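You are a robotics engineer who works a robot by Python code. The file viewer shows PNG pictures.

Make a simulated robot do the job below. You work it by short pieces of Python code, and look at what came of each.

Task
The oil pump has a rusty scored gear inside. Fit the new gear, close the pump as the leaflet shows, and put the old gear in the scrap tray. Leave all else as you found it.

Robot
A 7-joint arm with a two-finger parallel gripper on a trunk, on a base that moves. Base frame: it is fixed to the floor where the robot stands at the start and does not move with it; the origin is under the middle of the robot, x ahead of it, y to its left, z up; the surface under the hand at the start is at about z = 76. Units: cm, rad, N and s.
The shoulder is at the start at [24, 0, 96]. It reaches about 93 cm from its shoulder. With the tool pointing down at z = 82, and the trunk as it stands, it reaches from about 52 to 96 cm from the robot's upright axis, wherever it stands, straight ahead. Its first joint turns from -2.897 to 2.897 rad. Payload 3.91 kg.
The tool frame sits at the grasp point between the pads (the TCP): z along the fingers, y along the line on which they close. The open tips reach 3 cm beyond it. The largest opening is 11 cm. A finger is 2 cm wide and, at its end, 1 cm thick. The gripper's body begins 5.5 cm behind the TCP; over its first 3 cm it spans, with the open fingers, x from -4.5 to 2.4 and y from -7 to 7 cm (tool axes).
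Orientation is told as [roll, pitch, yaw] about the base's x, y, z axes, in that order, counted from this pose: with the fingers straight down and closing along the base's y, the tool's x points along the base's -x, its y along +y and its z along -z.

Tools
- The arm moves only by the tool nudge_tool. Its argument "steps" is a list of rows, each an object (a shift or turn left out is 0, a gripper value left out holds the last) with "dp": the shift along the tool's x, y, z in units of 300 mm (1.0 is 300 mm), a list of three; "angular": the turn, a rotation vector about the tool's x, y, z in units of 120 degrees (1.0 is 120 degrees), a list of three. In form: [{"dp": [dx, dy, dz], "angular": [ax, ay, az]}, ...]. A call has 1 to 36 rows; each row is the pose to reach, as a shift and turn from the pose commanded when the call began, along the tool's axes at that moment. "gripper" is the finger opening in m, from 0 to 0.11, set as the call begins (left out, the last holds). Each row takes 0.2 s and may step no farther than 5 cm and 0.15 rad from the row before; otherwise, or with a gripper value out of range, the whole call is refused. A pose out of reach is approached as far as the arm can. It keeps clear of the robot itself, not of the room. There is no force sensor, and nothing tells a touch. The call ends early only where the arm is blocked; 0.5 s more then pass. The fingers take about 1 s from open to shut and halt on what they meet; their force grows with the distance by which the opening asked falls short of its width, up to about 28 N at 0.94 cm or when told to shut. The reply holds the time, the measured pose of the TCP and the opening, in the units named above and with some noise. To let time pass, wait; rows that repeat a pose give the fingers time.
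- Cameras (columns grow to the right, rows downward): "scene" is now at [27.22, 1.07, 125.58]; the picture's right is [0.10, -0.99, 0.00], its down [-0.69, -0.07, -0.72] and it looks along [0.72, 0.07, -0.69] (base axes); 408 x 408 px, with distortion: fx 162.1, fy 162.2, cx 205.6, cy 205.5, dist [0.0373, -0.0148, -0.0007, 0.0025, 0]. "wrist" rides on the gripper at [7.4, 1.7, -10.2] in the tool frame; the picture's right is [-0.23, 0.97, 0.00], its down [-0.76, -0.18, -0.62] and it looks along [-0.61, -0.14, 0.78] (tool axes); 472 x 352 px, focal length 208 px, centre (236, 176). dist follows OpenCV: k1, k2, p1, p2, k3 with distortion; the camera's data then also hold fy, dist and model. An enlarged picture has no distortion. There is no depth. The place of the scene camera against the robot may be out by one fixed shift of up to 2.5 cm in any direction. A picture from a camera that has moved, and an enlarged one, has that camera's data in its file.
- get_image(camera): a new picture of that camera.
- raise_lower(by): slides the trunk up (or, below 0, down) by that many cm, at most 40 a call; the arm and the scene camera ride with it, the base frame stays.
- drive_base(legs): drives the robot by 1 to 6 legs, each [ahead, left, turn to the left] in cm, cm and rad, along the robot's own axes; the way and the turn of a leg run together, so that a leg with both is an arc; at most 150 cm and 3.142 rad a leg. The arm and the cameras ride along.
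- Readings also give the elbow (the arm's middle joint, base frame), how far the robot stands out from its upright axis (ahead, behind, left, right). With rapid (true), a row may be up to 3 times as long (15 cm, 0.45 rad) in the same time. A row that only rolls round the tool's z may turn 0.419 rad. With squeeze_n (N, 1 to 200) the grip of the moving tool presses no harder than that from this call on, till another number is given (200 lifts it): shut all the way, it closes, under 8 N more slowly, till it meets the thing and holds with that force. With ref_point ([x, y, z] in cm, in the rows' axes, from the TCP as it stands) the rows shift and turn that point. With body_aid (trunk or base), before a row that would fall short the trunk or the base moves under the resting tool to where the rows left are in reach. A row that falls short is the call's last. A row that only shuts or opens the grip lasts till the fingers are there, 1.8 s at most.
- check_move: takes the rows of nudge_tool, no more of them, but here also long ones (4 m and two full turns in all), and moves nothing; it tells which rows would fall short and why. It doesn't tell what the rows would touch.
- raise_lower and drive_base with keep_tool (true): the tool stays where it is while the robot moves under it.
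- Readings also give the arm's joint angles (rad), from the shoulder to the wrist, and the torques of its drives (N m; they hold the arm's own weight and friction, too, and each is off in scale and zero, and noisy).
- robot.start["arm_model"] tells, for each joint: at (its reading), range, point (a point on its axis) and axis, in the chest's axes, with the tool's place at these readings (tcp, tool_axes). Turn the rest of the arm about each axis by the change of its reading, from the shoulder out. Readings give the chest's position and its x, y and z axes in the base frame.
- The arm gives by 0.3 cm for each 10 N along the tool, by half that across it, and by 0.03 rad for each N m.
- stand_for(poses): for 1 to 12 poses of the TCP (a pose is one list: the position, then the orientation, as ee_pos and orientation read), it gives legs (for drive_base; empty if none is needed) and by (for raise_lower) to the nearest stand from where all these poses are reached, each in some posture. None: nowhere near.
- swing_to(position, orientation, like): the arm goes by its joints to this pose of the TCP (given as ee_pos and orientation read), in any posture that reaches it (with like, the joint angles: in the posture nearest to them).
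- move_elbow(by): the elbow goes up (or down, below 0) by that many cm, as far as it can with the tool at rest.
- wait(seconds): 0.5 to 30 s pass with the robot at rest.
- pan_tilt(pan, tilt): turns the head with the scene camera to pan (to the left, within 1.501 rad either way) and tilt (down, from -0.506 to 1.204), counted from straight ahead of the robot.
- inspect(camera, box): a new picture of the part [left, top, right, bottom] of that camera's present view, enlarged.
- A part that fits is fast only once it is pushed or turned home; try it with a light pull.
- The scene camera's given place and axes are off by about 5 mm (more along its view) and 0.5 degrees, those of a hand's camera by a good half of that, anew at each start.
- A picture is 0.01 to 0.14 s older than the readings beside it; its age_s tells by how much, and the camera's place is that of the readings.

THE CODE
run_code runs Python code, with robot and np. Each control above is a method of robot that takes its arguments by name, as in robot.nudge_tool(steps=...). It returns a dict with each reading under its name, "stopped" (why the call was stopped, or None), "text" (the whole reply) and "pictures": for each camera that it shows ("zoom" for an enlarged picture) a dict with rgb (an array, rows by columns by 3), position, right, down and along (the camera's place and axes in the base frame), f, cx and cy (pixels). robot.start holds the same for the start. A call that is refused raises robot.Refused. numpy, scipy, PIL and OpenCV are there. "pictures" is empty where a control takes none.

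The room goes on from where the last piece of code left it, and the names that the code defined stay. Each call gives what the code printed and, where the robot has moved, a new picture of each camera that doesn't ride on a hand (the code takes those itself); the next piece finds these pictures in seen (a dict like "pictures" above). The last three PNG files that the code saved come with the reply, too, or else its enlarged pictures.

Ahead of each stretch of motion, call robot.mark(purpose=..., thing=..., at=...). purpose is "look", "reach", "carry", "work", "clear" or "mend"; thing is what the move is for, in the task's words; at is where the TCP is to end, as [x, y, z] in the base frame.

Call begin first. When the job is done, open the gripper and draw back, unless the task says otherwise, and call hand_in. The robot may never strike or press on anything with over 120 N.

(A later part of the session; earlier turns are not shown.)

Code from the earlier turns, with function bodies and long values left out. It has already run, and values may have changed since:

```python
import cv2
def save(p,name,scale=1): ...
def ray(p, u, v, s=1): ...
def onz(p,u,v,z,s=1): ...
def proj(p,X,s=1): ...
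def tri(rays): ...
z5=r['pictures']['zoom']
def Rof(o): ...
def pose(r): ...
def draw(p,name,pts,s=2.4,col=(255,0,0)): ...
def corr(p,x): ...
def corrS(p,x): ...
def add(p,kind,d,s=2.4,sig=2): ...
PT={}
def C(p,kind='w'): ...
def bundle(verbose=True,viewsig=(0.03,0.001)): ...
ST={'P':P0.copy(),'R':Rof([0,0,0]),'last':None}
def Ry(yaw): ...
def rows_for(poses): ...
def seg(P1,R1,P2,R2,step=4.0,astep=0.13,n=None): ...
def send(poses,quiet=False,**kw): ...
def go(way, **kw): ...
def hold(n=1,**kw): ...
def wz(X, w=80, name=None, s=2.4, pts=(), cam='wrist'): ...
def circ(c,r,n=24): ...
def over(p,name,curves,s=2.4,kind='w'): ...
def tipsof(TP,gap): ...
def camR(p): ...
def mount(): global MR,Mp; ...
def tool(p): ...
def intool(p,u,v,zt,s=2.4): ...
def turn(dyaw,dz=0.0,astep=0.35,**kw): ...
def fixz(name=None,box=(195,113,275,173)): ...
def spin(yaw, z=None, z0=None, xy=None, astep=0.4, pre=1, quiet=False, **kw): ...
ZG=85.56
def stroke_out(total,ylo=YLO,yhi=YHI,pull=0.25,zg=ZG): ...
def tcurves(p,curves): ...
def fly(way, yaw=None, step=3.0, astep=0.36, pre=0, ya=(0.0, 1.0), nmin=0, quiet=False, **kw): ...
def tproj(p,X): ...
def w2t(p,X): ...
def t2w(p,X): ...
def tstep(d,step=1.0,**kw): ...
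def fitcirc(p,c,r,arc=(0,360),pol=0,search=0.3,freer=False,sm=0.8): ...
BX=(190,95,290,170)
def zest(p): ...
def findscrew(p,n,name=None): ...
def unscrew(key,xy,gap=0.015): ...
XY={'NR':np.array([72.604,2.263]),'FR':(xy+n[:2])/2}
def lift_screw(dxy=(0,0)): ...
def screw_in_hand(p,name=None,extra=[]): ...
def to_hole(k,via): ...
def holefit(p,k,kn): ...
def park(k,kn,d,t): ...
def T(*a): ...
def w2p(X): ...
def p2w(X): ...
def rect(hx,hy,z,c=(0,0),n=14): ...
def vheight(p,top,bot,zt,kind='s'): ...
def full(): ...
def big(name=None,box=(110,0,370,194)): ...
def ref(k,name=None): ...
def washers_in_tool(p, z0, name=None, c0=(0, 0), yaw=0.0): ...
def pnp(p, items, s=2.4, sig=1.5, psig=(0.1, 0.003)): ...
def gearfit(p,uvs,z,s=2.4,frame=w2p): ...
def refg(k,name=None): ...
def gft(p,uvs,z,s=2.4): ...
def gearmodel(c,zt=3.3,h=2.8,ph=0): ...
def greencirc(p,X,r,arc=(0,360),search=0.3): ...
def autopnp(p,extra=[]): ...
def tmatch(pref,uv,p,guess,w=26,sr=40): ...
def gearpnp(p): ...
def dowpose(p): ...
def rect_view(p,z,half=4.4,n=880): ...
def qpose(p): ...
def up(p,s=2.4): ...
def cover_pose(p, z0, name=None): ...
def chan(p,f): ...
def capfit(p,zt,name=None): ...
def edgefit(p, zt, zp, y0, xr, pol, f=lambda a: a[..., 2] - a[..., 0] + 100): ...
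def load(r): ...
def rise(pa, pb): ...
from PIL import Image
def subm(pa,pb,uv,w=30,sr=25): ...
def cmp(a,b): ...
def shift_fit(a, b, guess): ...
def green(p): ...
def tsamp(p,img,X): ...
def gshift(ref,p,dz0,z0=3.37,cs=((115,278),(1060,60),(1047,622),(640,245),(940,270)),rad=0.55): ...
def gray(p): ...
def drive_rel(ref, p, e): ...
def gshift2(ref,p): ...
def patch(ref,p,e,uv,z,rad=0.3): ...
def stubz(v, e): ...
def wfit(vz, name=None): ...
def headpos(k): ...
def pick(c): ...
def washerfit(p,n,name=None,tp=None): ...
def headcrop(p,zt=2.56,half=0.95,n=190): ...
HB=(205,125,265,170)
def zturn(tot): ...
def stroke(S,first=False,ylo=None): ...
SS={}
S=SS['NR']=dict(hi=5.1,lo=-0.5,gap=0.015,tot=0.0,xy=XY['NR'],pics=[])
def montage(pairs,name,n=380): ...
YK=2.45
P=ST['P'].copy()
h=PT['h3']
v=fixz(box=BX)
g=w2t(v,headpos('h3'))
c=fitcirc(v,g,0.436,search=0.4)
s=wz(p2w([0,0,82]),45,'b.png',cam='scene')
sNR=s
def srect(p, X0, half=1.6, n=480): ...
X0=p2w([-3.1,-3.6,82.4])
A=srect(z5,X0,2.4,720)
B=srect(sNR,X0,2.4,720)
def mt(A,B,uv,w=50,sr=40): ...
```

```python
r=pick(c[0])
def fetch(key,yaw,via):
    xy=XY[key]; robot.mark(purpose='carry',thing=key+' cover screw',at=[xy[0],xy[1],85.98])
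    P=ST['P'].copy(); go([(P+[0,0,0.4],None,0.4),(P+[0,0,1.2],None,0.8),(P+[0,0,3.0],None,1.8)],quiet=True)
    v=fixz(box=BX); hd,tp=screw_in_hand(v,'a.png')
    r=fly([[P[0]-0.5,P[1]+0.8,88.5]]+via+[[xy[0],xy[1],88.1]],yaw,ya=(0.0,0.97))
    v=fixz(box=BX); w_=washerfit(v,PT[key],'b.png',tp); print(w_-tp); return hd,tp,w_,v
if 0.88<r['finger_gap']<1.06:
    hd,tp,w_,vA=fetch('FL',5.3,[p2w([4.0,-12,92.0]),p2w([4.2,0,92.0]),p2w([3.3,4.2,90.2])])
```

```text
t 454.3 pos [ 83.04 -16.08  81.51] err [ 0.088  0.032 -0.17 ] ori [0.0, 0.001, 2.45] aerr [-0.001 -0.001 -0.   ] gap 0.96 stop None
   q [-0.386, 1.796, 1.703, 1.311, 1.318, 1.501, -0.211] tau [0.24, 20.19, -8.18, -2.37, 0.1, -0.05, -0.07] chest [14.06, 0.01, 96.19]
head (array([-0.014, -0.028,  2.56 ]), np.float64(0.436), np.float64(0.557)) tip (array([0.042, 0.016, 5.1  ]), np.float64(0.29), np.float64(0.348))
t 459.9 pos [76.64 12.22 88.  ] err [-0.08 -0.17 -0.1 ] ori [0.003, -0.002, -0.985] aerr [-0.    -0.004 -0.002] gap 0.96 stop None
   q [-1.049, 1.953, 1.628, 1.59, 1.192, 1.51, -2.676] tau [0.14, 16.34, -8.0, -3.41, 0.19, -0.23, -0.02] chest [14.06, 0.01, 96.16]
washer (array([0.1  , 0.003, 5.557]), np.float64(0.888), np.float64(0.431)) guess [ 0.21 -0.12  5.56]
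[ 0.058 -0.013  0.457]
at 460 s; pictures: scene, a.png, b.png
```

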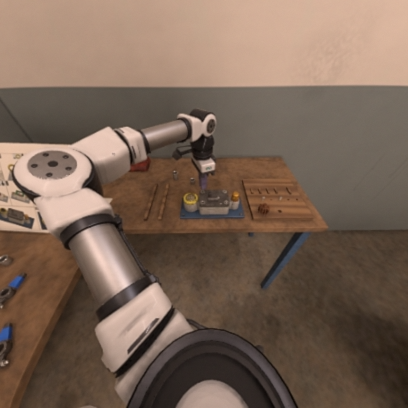

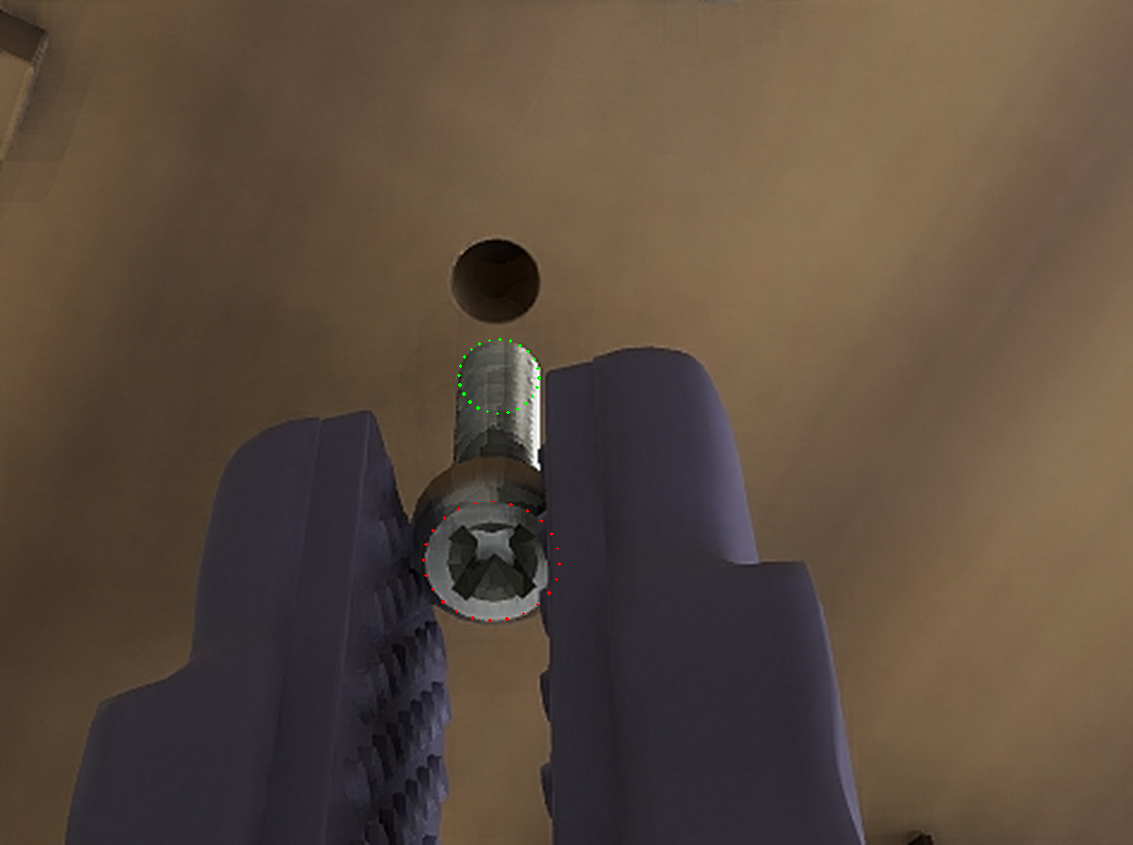

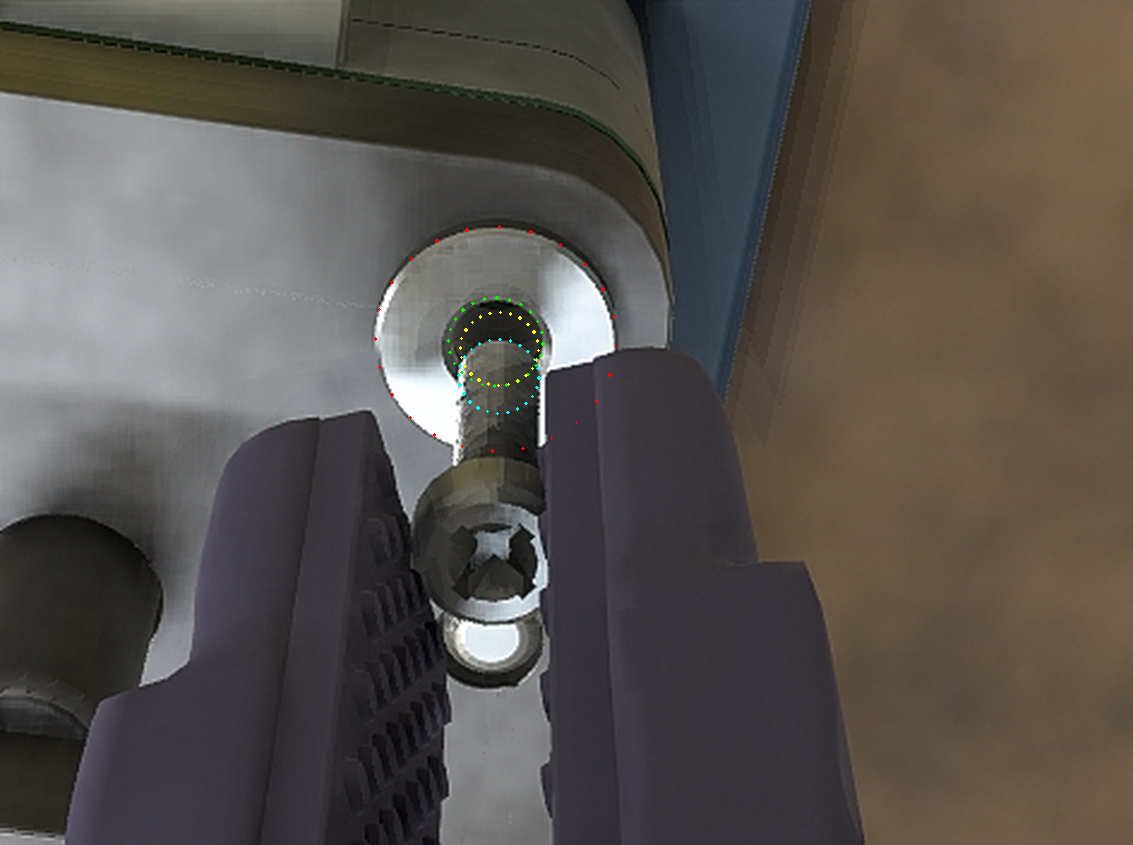

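```python
def stroke(S,first=False,ylo=None):
    lo=S['lo'] if ylo is None else ylo
    if not first:
        r=spin(S['hi'],z0=zturn(S['tot']),xy=S['xy'],astep=0.415,gripper=S['gap'],quiet=True)
        if r['stopped']: print(r['text']); return False
    a=fixz(box=HB); S['tot']+=ST['yaw']-lo
    r=spin(lo,z=zturn(S['tot'])-(0.08 if first else 0.04),xy=S['xy'] if first else None,pre=0 if first else 1,astep=0.415,gripper=0.0,quiet=True); b=fixz(box=HB); S['pics'].append((a,b))
    print('turns %.2f'%(S['tot']/2/np.pi),'t',r['t'],'e %.2f'%(r['ee_pos'][2]-ST['P'][2]),r['ee_pos'],r['finger_gap'],'load %.1f'%load(r),'tau7',r['joint torques'][6],'q7',r['joint angles'][6],r['stopped'])
    return 0.85<r['finger_gap']<1.1 and not r['stopped']
def zturn(tot): return max(ZG+0.40-0.09*tot/2/np.pi,ZG-0.02)
def insert(key,w_,tp,vA):
    e=w_-tp; P=ST['P']+ST['R']@np.array([0.6*e[0],0.7*e[1],0])
    r=go([([P[0],P[1],87.2],None,0.23)],quiet=True); v=fixz('a.png',box=BX); m=subm(vA,v,(490,560),w=45,sr=25); print('in',r['ee_pos'],load(r),m)
    if load(r)<21.5 or np.hypot(*m[:2])>8: return False
    r=go([([P[0],P[1],86.4],None,0.4),([P[0],P[1],85.88],None,0.18)],quiet=True); v=fixz('a.png',box=BX); m=subm(vA,v,(490,560),w=45,sr=25); print('down',r['ee_pos'],load(r),m)
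    return load(r)>18 and np.hypot(*m[:2])<12 and r['ee_pos'][2]<86.15
ok=insert('FL',w_,tp,vA)
S=SS['FL']=dict(hi=5.5,lo=-0.3,gap=0.015,tot=0.0,xy=XY['FL'],pics=[])
if ok:
    robot.mark(purpose='work',thing='FL cover screw',at=[XY['FL'][0],XY['FL'][1],ZG])
    ok=stroke(S,first=True)
    for i in range(2):
        if ok: ok=stroke(S)
    montage(S['pics'],'b.png')
```

```text
in [76.75, 12.3, 87.02] 24.66 [0.03 0.04 0.99]
down [76.7, 12.39, 85.91] 22.43 [ 0.33 -0.31  0.96]
turns 0.89 t 465.7 e 0.17 [76.67, 12.43, 85.97] 0.96 load 24.9 tau7 -0.03 q7 2.855 None
turns 1.81 t 473.9 e 0.02 [76.75, 12.33, 85.78] 0.94 load 24.4 tau7 -0.08 q7 2.857 None
turns 2.74 t 481.9 e -0.11 [76.68, 12.4, 85.56] 0.99 load 28.0 tau7 -0.05 q7 2.862 None
at 482 s; pictures: scene, a.png, b.png
```

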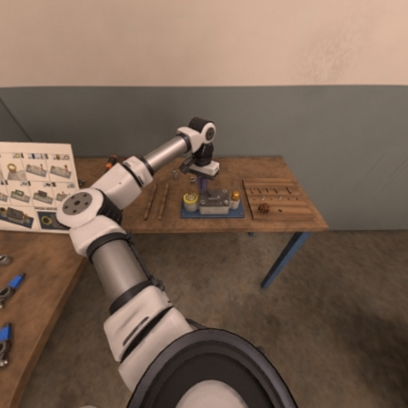

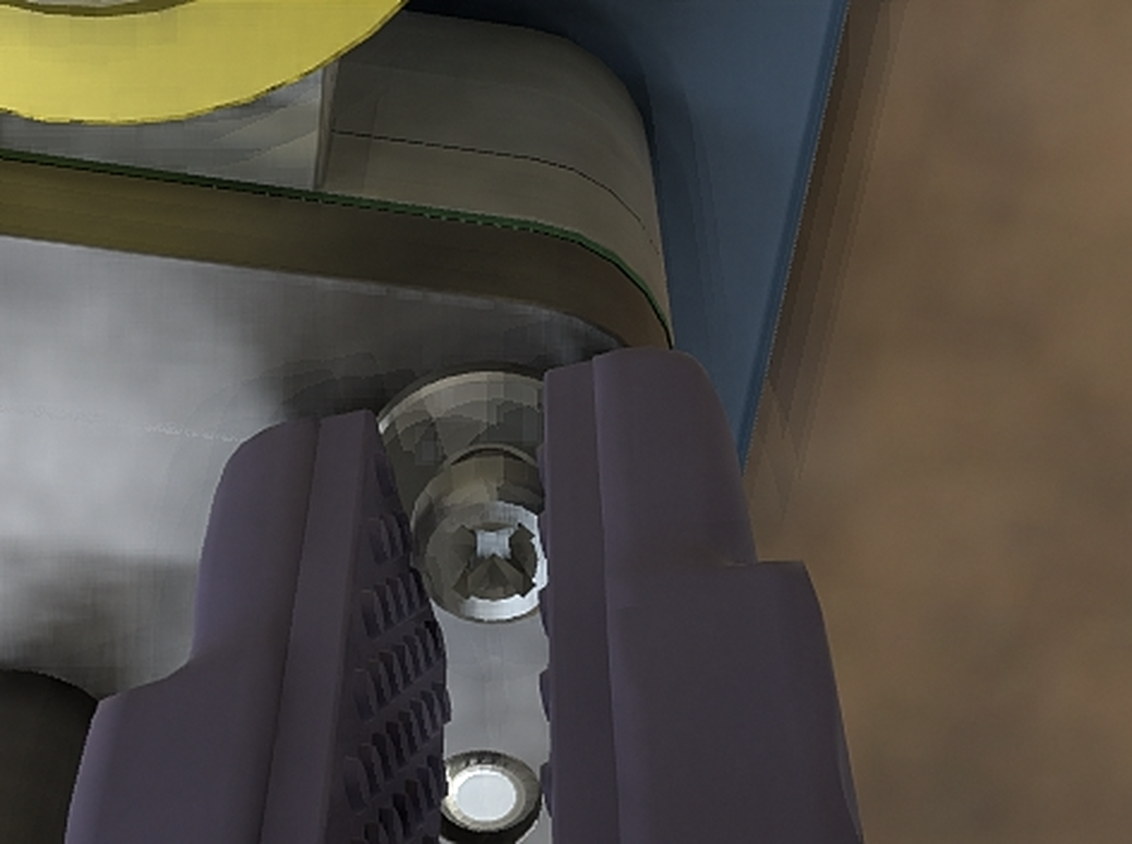

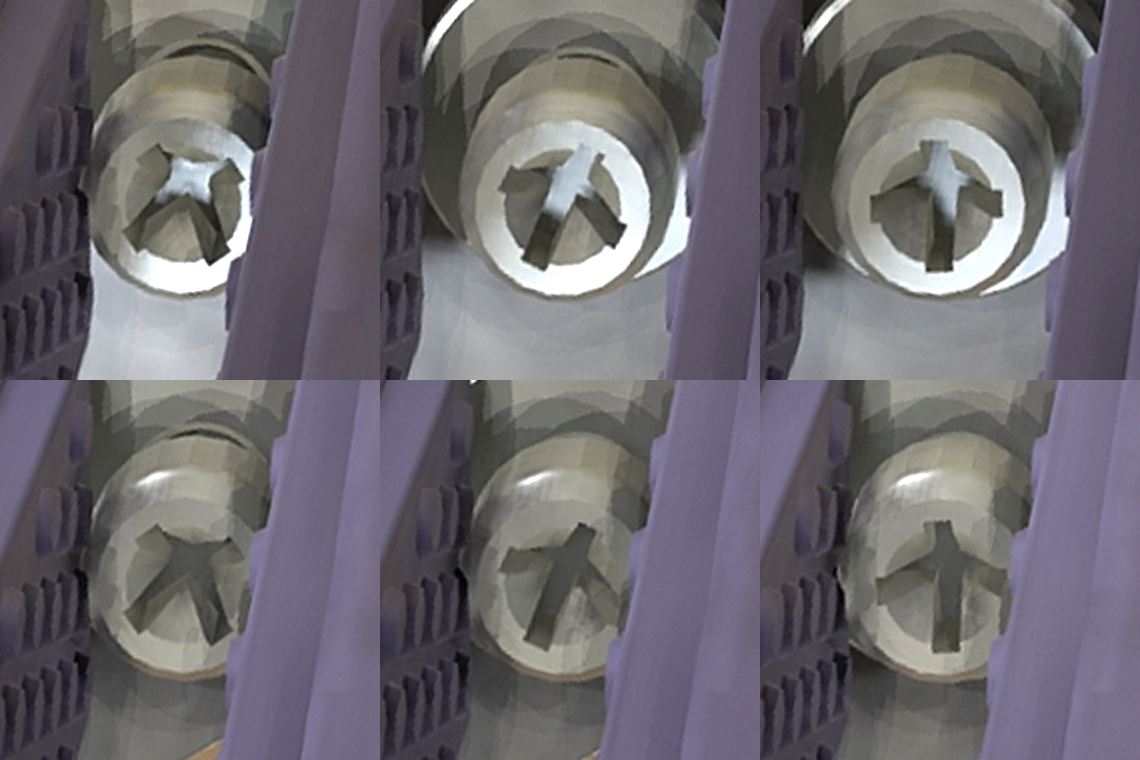

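```python
for i in range(3):
    if ok: ok=stroke(S)
montage(S['pics'][-3:],'a.png'); v=fixz('b.png',box=BX)
```

```text
turns 3.66 t 489.8 e 0.06 [76.7, 12.41, 85.65] 1.01 load 27.3 tau7 -0.14 q7 2.864 None
turns 4.58 t 497.8 e 0.15 [76.74, 12.42, 85.66] 0.96 load 23.6 tau7 -0.15 q7 2.862 None
turns 5.51 t 505.5 e 0.01 [76.86, 12.38, 85.51] 1.68 load 26.4 tau7 -0.11 q7 2.857 None
at 506 s; pictures: scene, a.png, b.png
```

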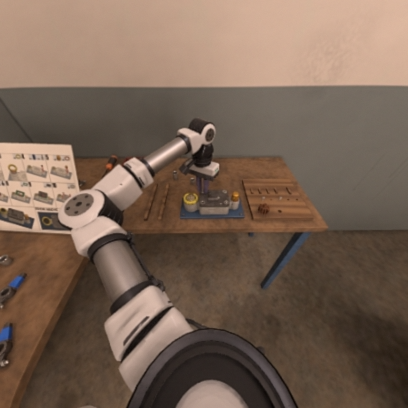

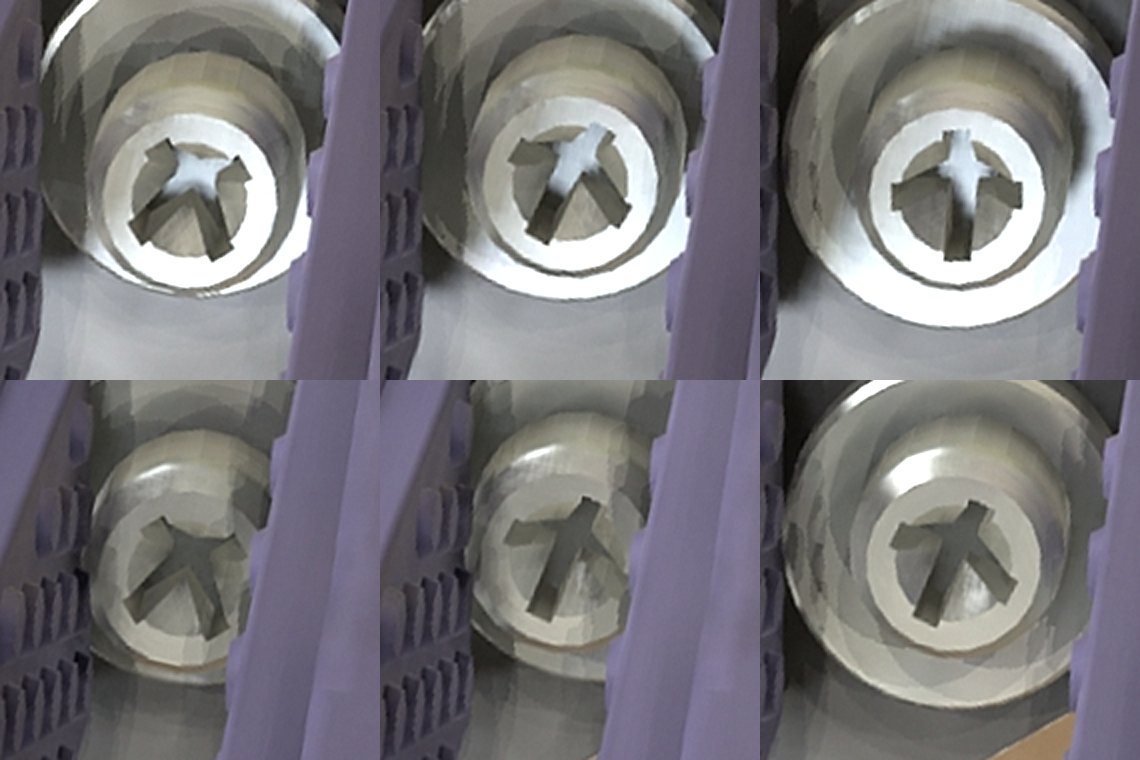

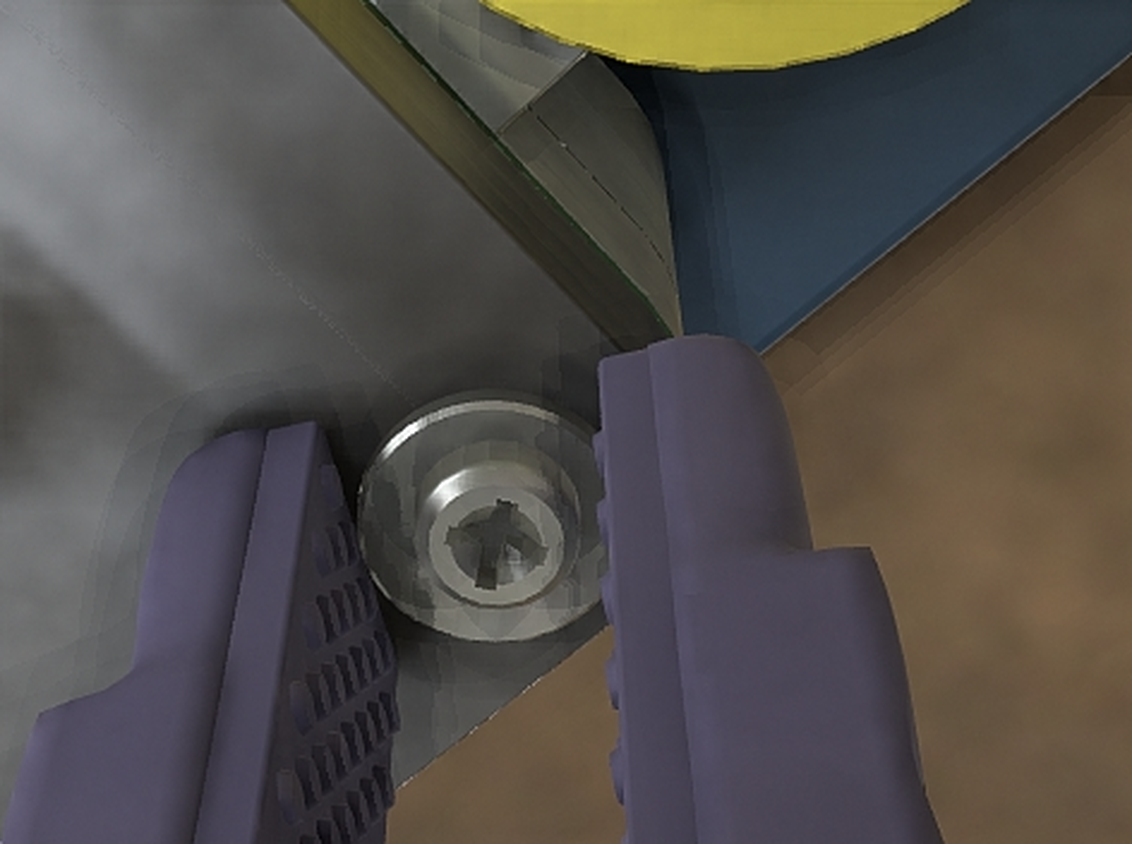

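```python
S['tot']-=5.8
robot.mark(purpose='mend',thing='FL cover screw',at=[XY['FL'][0],XY['FL'][1],85.62])
def zturn(tot): return max(ZG+0.42-0.085*tot/2/np.pi,ZG+0.07)
S['gap']=0.02
ok=stroke(S)
montage(S['pics'][-3:],'a.png'); v=fixz('b.png',box=BX)
```

```text
turns 5.51 t 513.2 e 0.00 [76.7, 12.43, 85.59] 0.94 load 24.4 tau7 0.06 q7 2.861 None
at 513 s; pictures: scene, a.png, b.png
```

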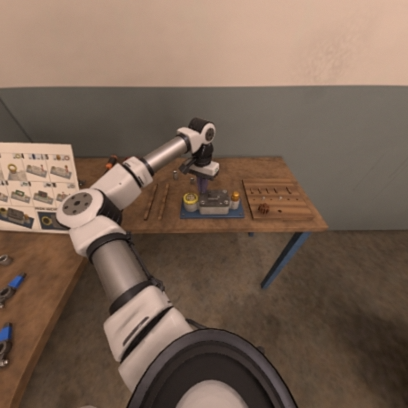

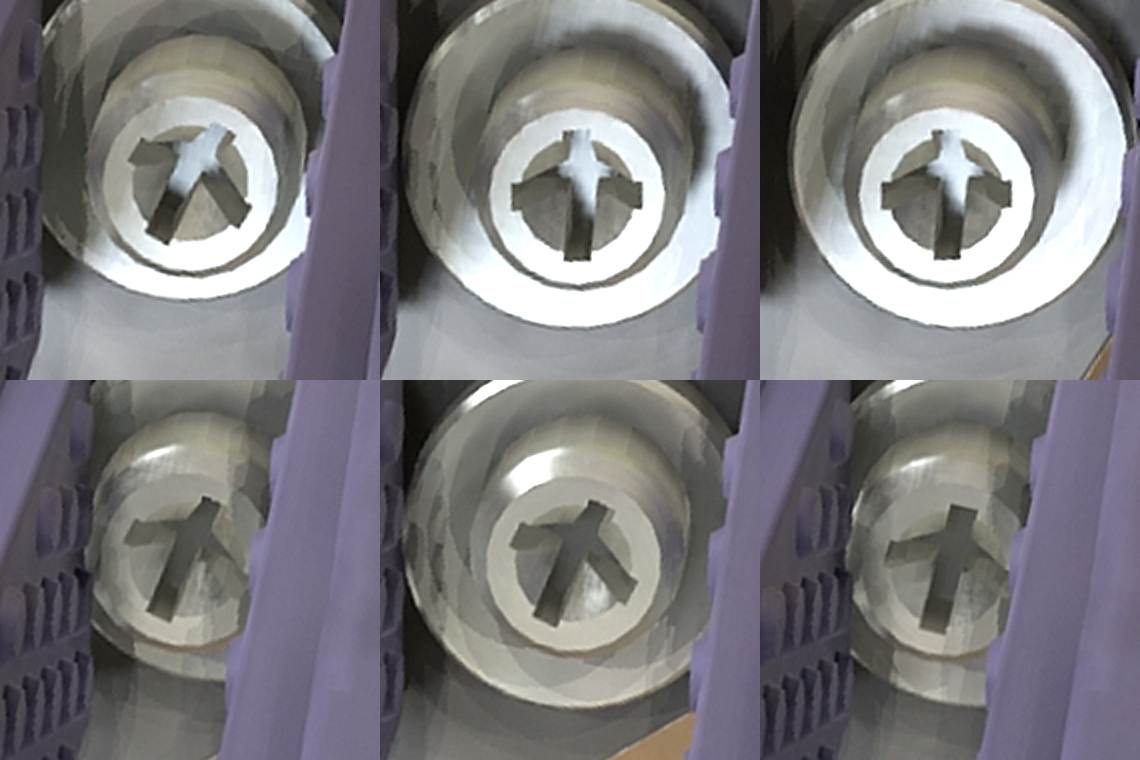

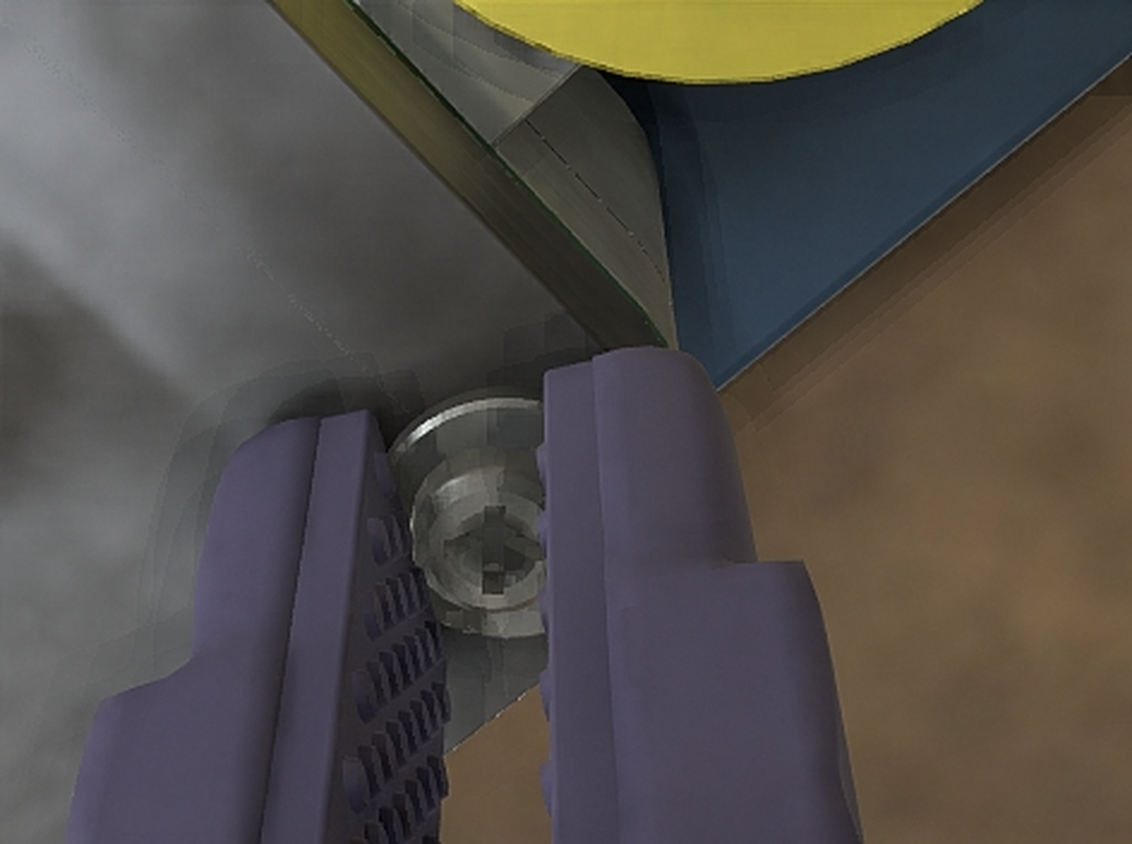

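```python
def toboard(k,key,via,gap=0.019):
    P=ST['P'].copy(); h=PT[k]
    robot.mark(purpose='reach',thing=key+' cover screw',at=[h[0],h[1],81.7])
    r=fly([[P[0],P[1],87.8]]+via+[[h[0]-1.0,h[1]+3.0,88.0],[h[0],h[1],82.9]],YK,pre=1,gripper=gap)
    v=fixz(box=BX); g=w2t(v,headpos(k)); g[2]=zest(v)-79.12; c=fitcirc(v,g,0.436,search=0.4); print(g,c); over(v,'a.png',tcurves(v,[circ(c[0],c[1])])); return c
c=toboard('h2','FR',[p2w([3.8,3.8,90.0]),p2w([4.6,-4,91.0])])
sFL=wz(p2w([0,0,82]),45,'b.png',cam='scene')
```

```text
t 518.1 pos [ 82.07 -12.68  82.86] err [-0.067 -0.01  -0.04 ] ori [0.003, 0.002, 2.451] aerr [-0.004  0.     0.001] gap 1.86 stop None
   q [-0.478, 1.799, 1.653, 1.382, 1.328, 1.534, -0.199] tau [0.06, 19.47, -8.73, -2.23, 0.09, -0.18, -0.07] chest [13.97, -0.0, 95.99]
[-0.073 -0.314  3.775] (array([-0.221, -0.07 ,  3.775]), np.float64(0.436), np.float64(0.532))
at 518 s; pictures: scene, a.png, b.png
```

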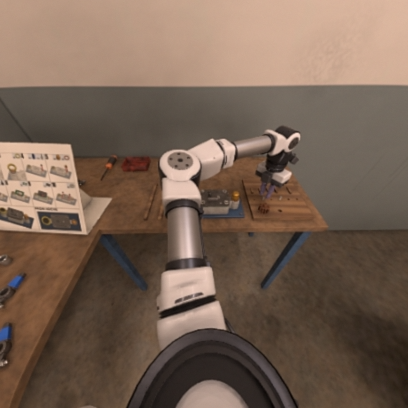

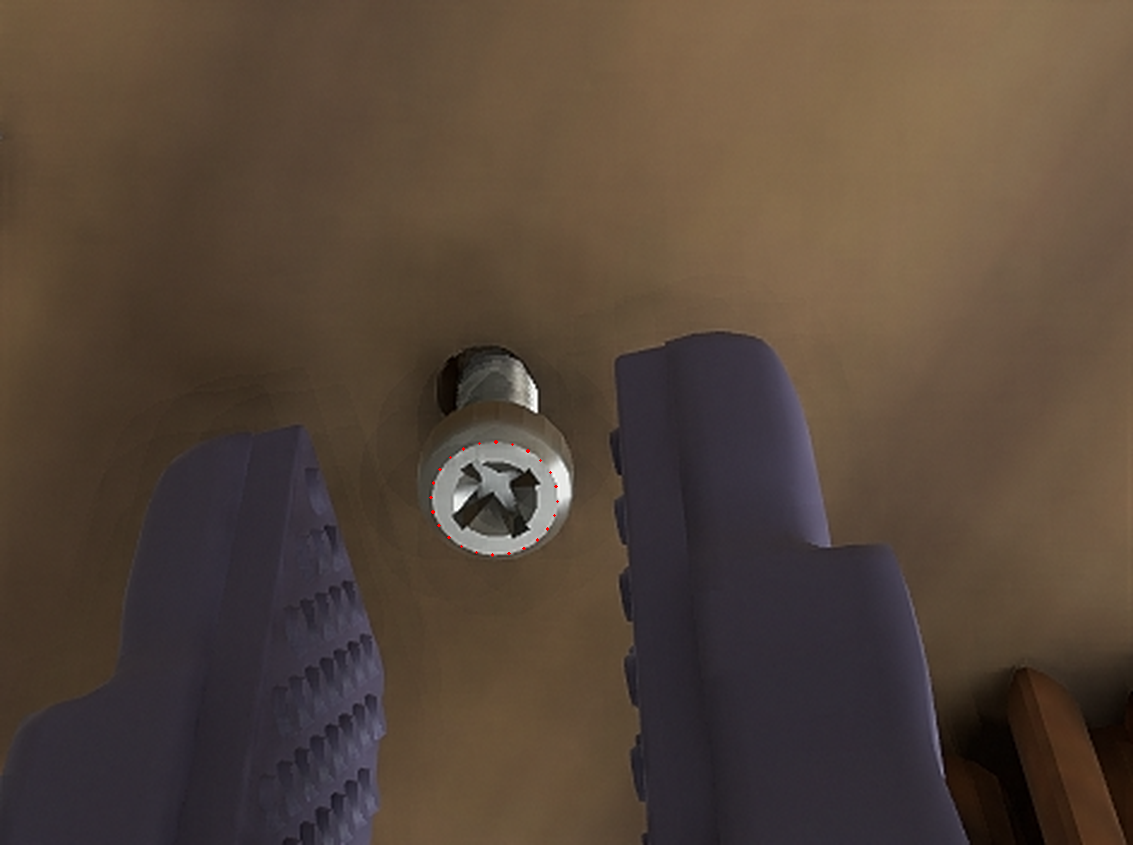

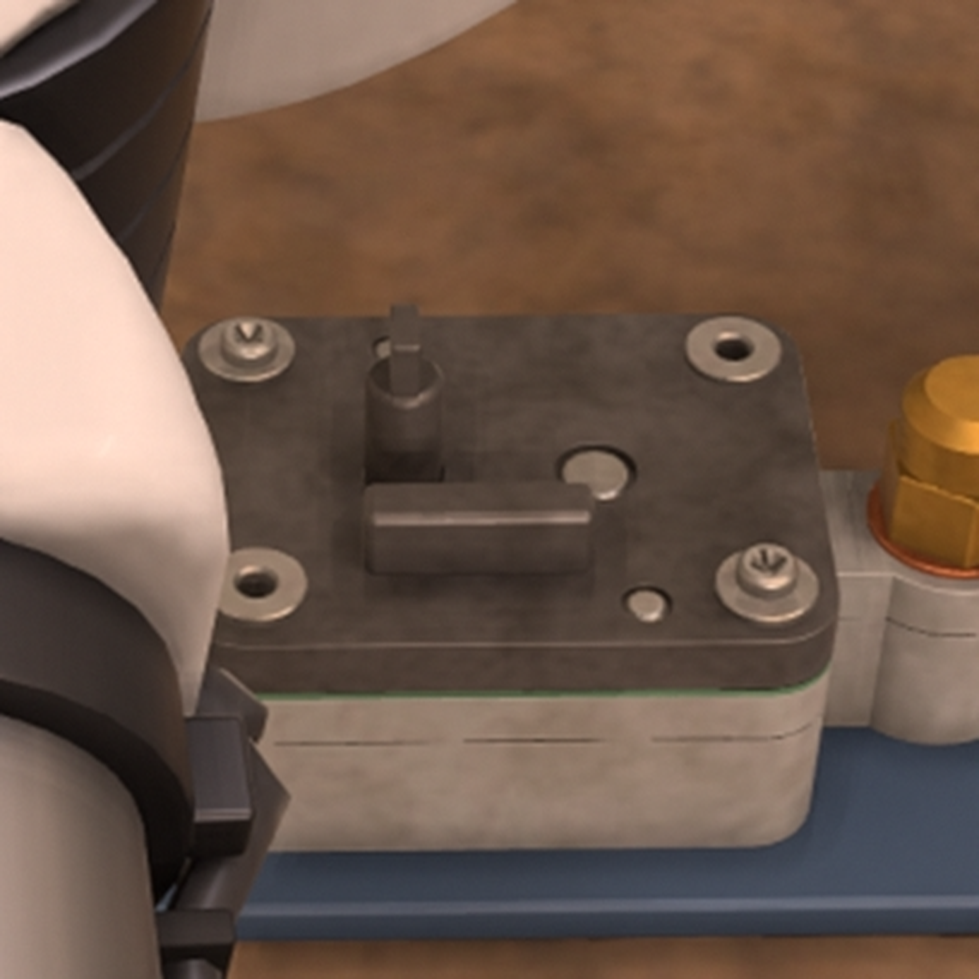

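```python
r=pick(c[0])
if 0.88<r['finger_gap']<1.06:
    hd,tp,w_,vA=fetch('FR',5.25,[p2w([4.2,-13,91.5]),p2w([3.4,-5.3,90.4])])
```

```text
t 519.7 pos [ 81.9  -12.61  81.64] err [-0.1   -0.109 -0.04 ] ori [0.002, -0.001, 2.449] aerr [-0.001  0.002 -0.001] gap 0.96 stop None
   q [-0.489, 1.785, 1.665, 1.4, 1.34, 1.518, -0.202] tau [0.1, 19.44, -8.75, -2.22, 0.12, -0.19, -0.1] chest [13.97, -0.0, 95.99]
head (array([ 0.138, -0.028,  2.56 ]), np.float64(0.436), np.float64(0.482)) tip (array([0.202, 0.048, 5.1  ]), np.float64(0.29), np.float64(0.336))
t 525.1 pos [78.62  3.73 88.1 ] err [0.02  0.131 0.   ] ori [0.0, -0.003, -1.034] aerr [-0.003 -0.002 -0.001] gap 0.96 stop None
   q [-0.873, 1.93, 1.613, 1.562, 1.21, 1.534, -2.782] tau [0.23, 16.96, -8.35, -3.03, 0.07, -0.18, -0.06] chest [14.01, 0.01, 95.94]
washer (array([-0.047, -0.022,  5.626]), np.float64(0.88), np.float64(0.381)) guess [ 0.16 -0.03  5.63]
[-0.249 -0.07   0.526]
at 525 s; pictures: scene, a.png, b.png
```

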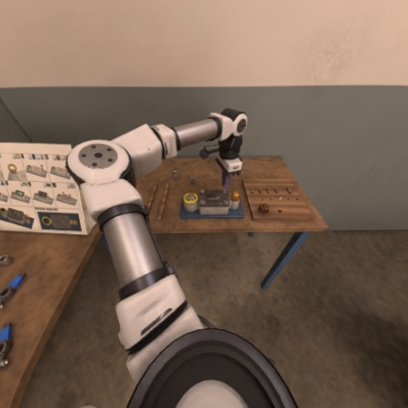

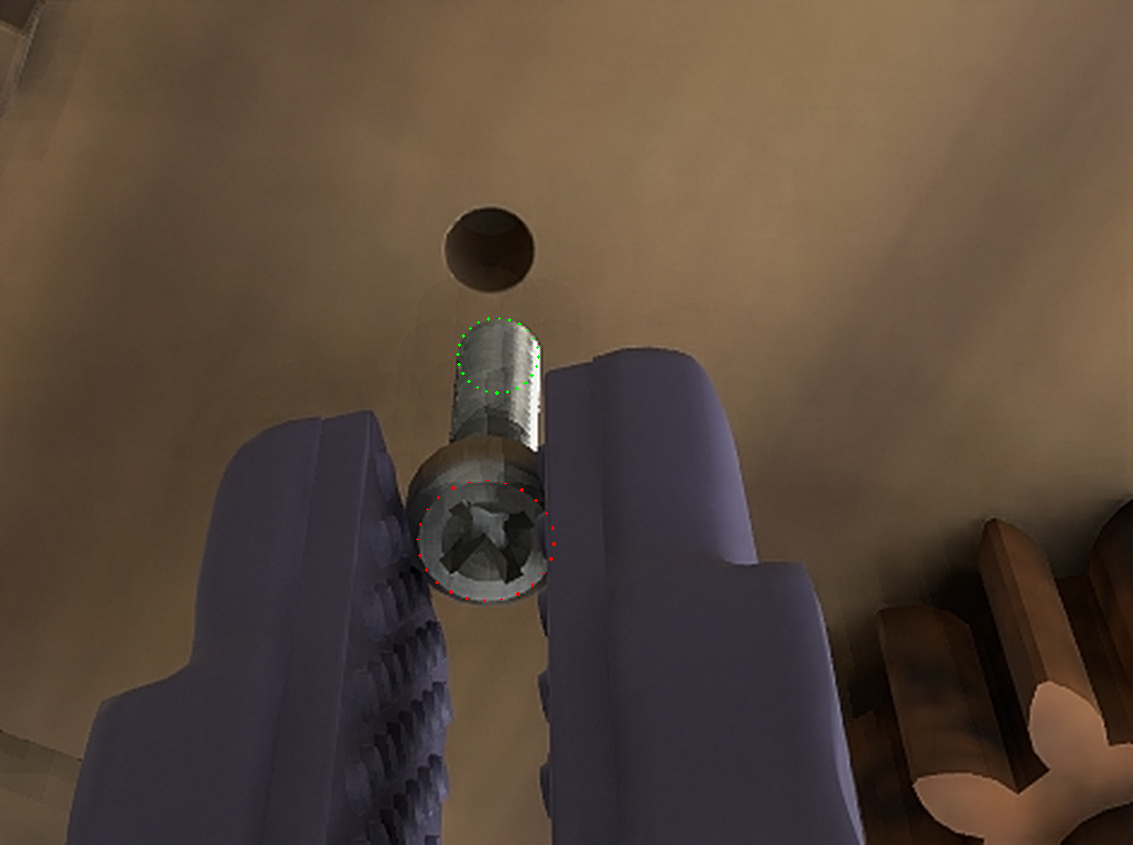

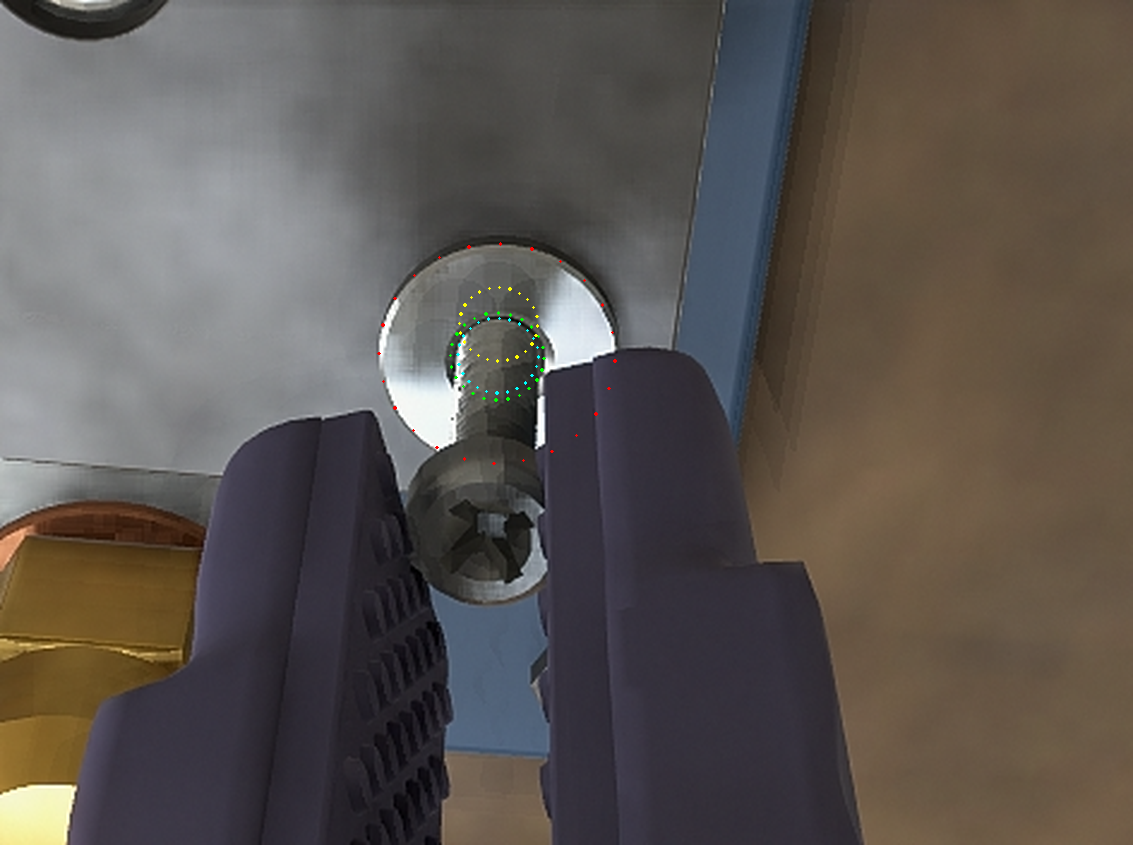

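```python
e=w_-tp
r=tstep([0.85*e[0],0.8*e[1],0.17],0.3,quiet=True)
vA=fixz(box=BX); w_=washerfit(vA,PT['FR'],'b.png',tp); print(w_-tp)
def first_about(S,off):
    # first stroke about the screw's own axis
    off=np.array([off[0],off[1],0.0]); a=fixz(box=HB); dy=ST['yaw']-S['lo']; S['tot']+=dy
    P0,R0=ST['P'].copy(),ST['R']; n=int(np.ceil(dy/0.415)); z1=zturn(S['tot'])-0.1
    poses=[(np.array([P0[0],P0[1],P0[2]+(z1-P0[2])*i/n]),Ry(ST['yaw']-dy*i/n)) for i in range(1,n+1)]
    r=send(poses,quiet=True,ref_point=list(off)); ST['P']=ST['P']+R0@off-ST['R']@off; ST['yaw']=S['lo']
    b=fixz(box=HB); S['pics'].append((a,b)); print('first',r['ee_pos'],ST['P'],r['finger_gap'],load(r),r['joint angles'][6],r['stopped'])
    return 0.85<r['finger_gap']<1.1 and not r['stopped']
ok=False
if np.hypot(*(w_-tp)[:2])<0.11:
    ok=insert('FR',w_,tp,vA)
S=SS['FR']=dict(hi=5.3,lo=-0.5,gap=0.015,tot=0.0,xy=XY['FR'],pics=[])
print(ok,ST['P'])
```

```text
washer (array([0.154, 0.055, 5.39 ]), np.float64(0.88), np.float64(0.39)) guess [0.23 0.07 5.39]
[-0.048  0.007  0.29 ]
in [78.71, 3.45, 87.15] 25.830000000000002 [ 0.03 -0.01  0.99]
down [78.79, 3.39, 85.89] 23.08 [-1.15 -8.26  0.92]
True [78.679  3.367 85.88 ]
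at 528 s; pictures: scene, b.png, a.png
```

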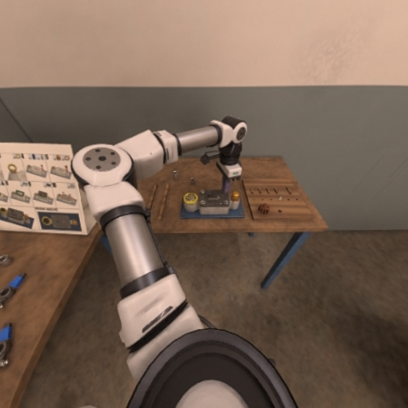

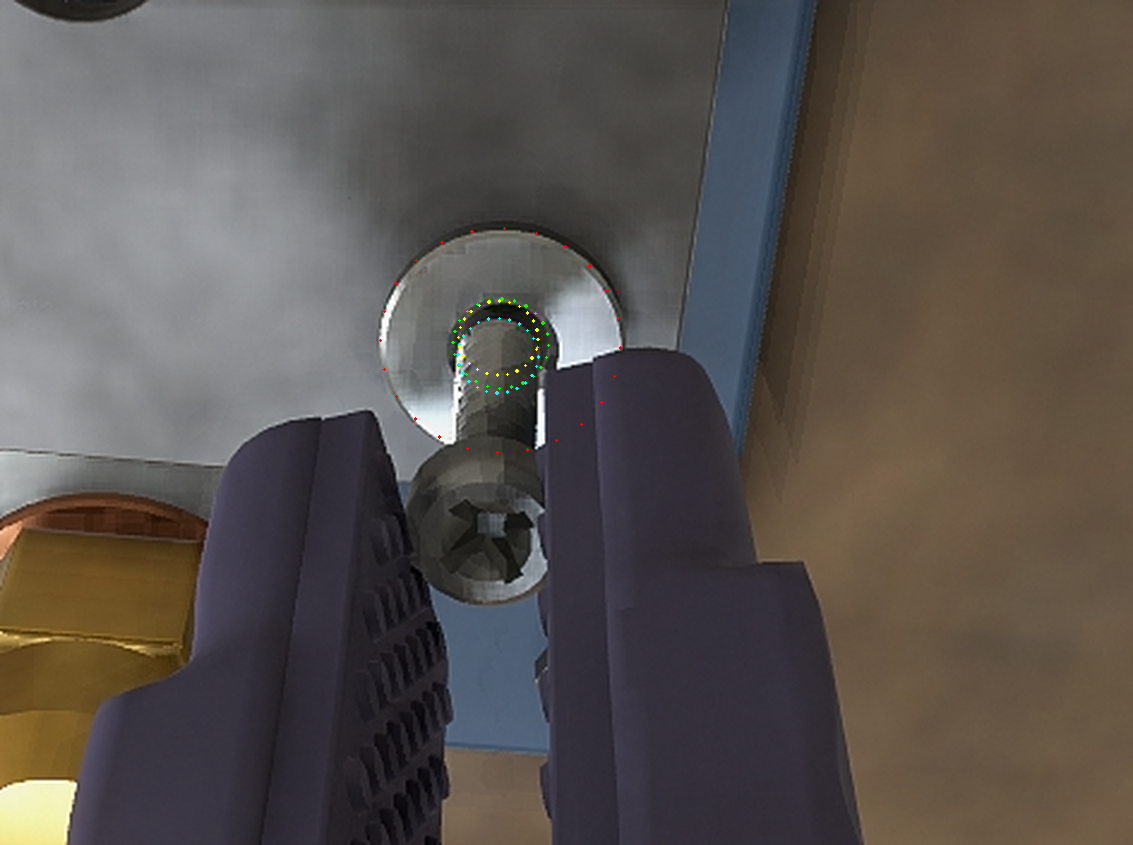

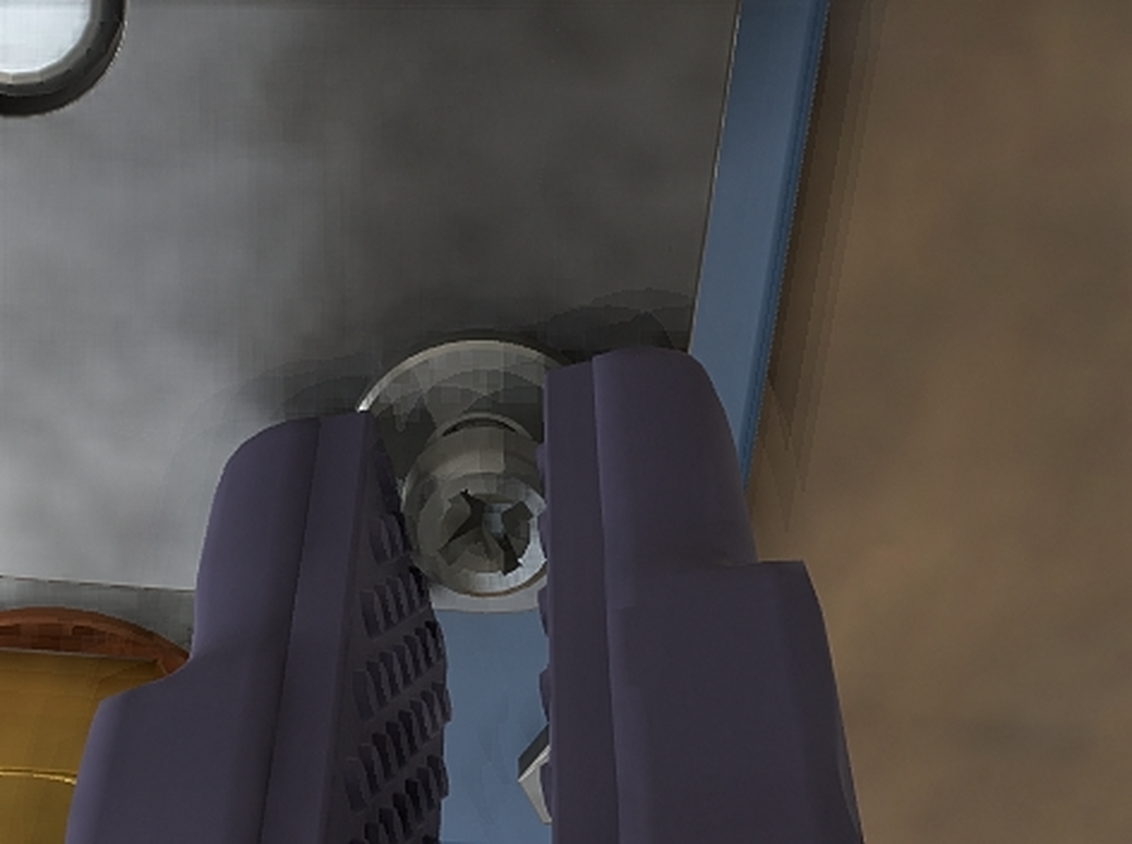

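```python
robot.mark(purpose='work',thing='FR cover screw',at=[XY['FR'][0],XY['FR'][1],ZG+0.05])
try:
    ok=first_about(S,(0.17,0.0))
except robot.Refused as ex:
    print('refused',ex); ok=None
if ok:
    for i in range(2):
        if ok: ok=stroke(S)
    montage(S['pics'],'a.png')
```

```text
first [78.77, 3.54, 85.94] [78.741  3.431 85.802] 0.97 26.229999999999997 2.909 None
turns 1.84 t 539.4 e -0.07 [78.64, 3.63, 85.71] 0.94 load 27.0 tau7 -0.01 q7 2.908 None
turns 2.76 t 547.1 e -0.03 [78.74, 3.47, 85.68] 0.99 load 23.4 tau7 -0.1 q7 2.906 None
at 547 s; pictures: scene, a.png
```

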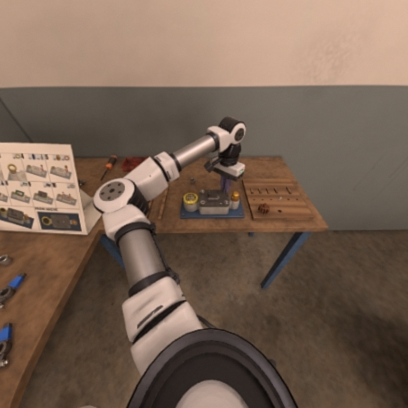

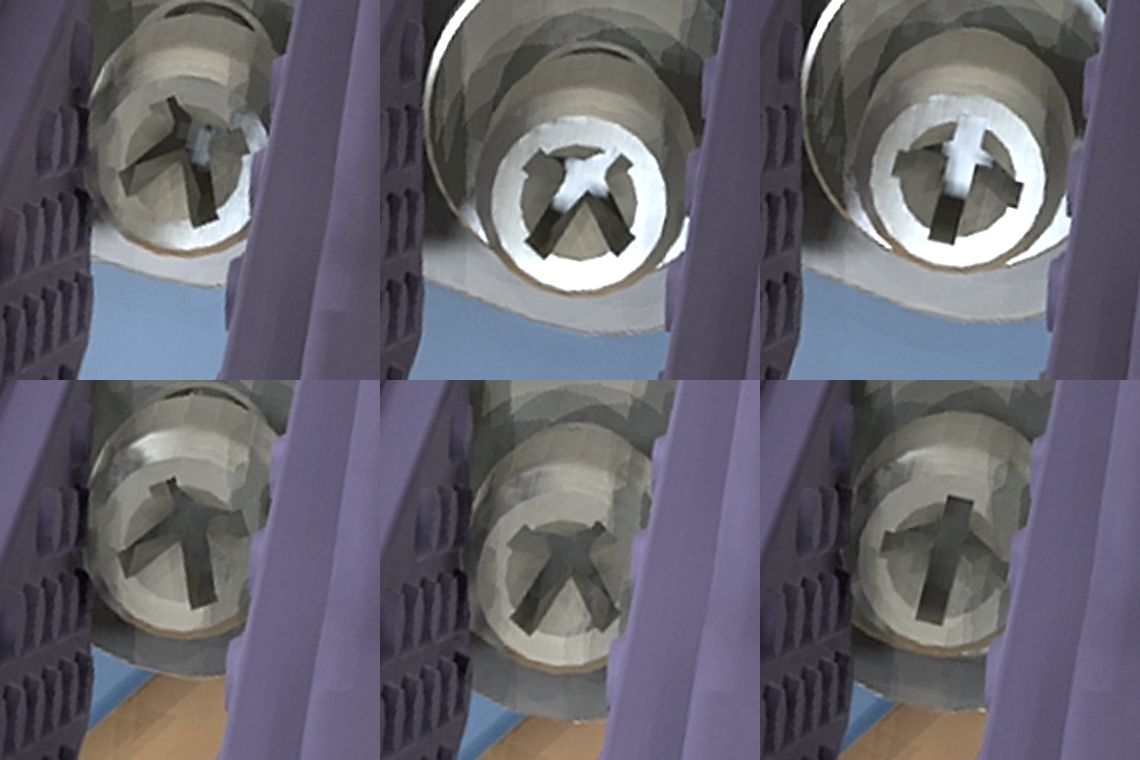

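```python
for i in range(3):
    if ok: ok=stroke(S)
montage(S['pics'][-3:],'a.png'); v=fixz('b.png',box=BX)
```

```text
turns 3.68 t 555.0 e 0.04 [78.68, 3.57, 85.67] 0.96 load 26.4 tau7 -0.01 q7 2.902 None
turns 4.61 t 563.4 e 0.04 [78.7, 3.58, 85.63] 0.96 load 25.4 tau7 -0.02 q7 2.902 None
turns 5.53 t 571.3 e -0.01 [78.73, 3.61, 85.58] 0.96 load 24.5 tau7 -0.05 q7 2.899 None
at 571 s; pictures: scene, a.png, b.png
```

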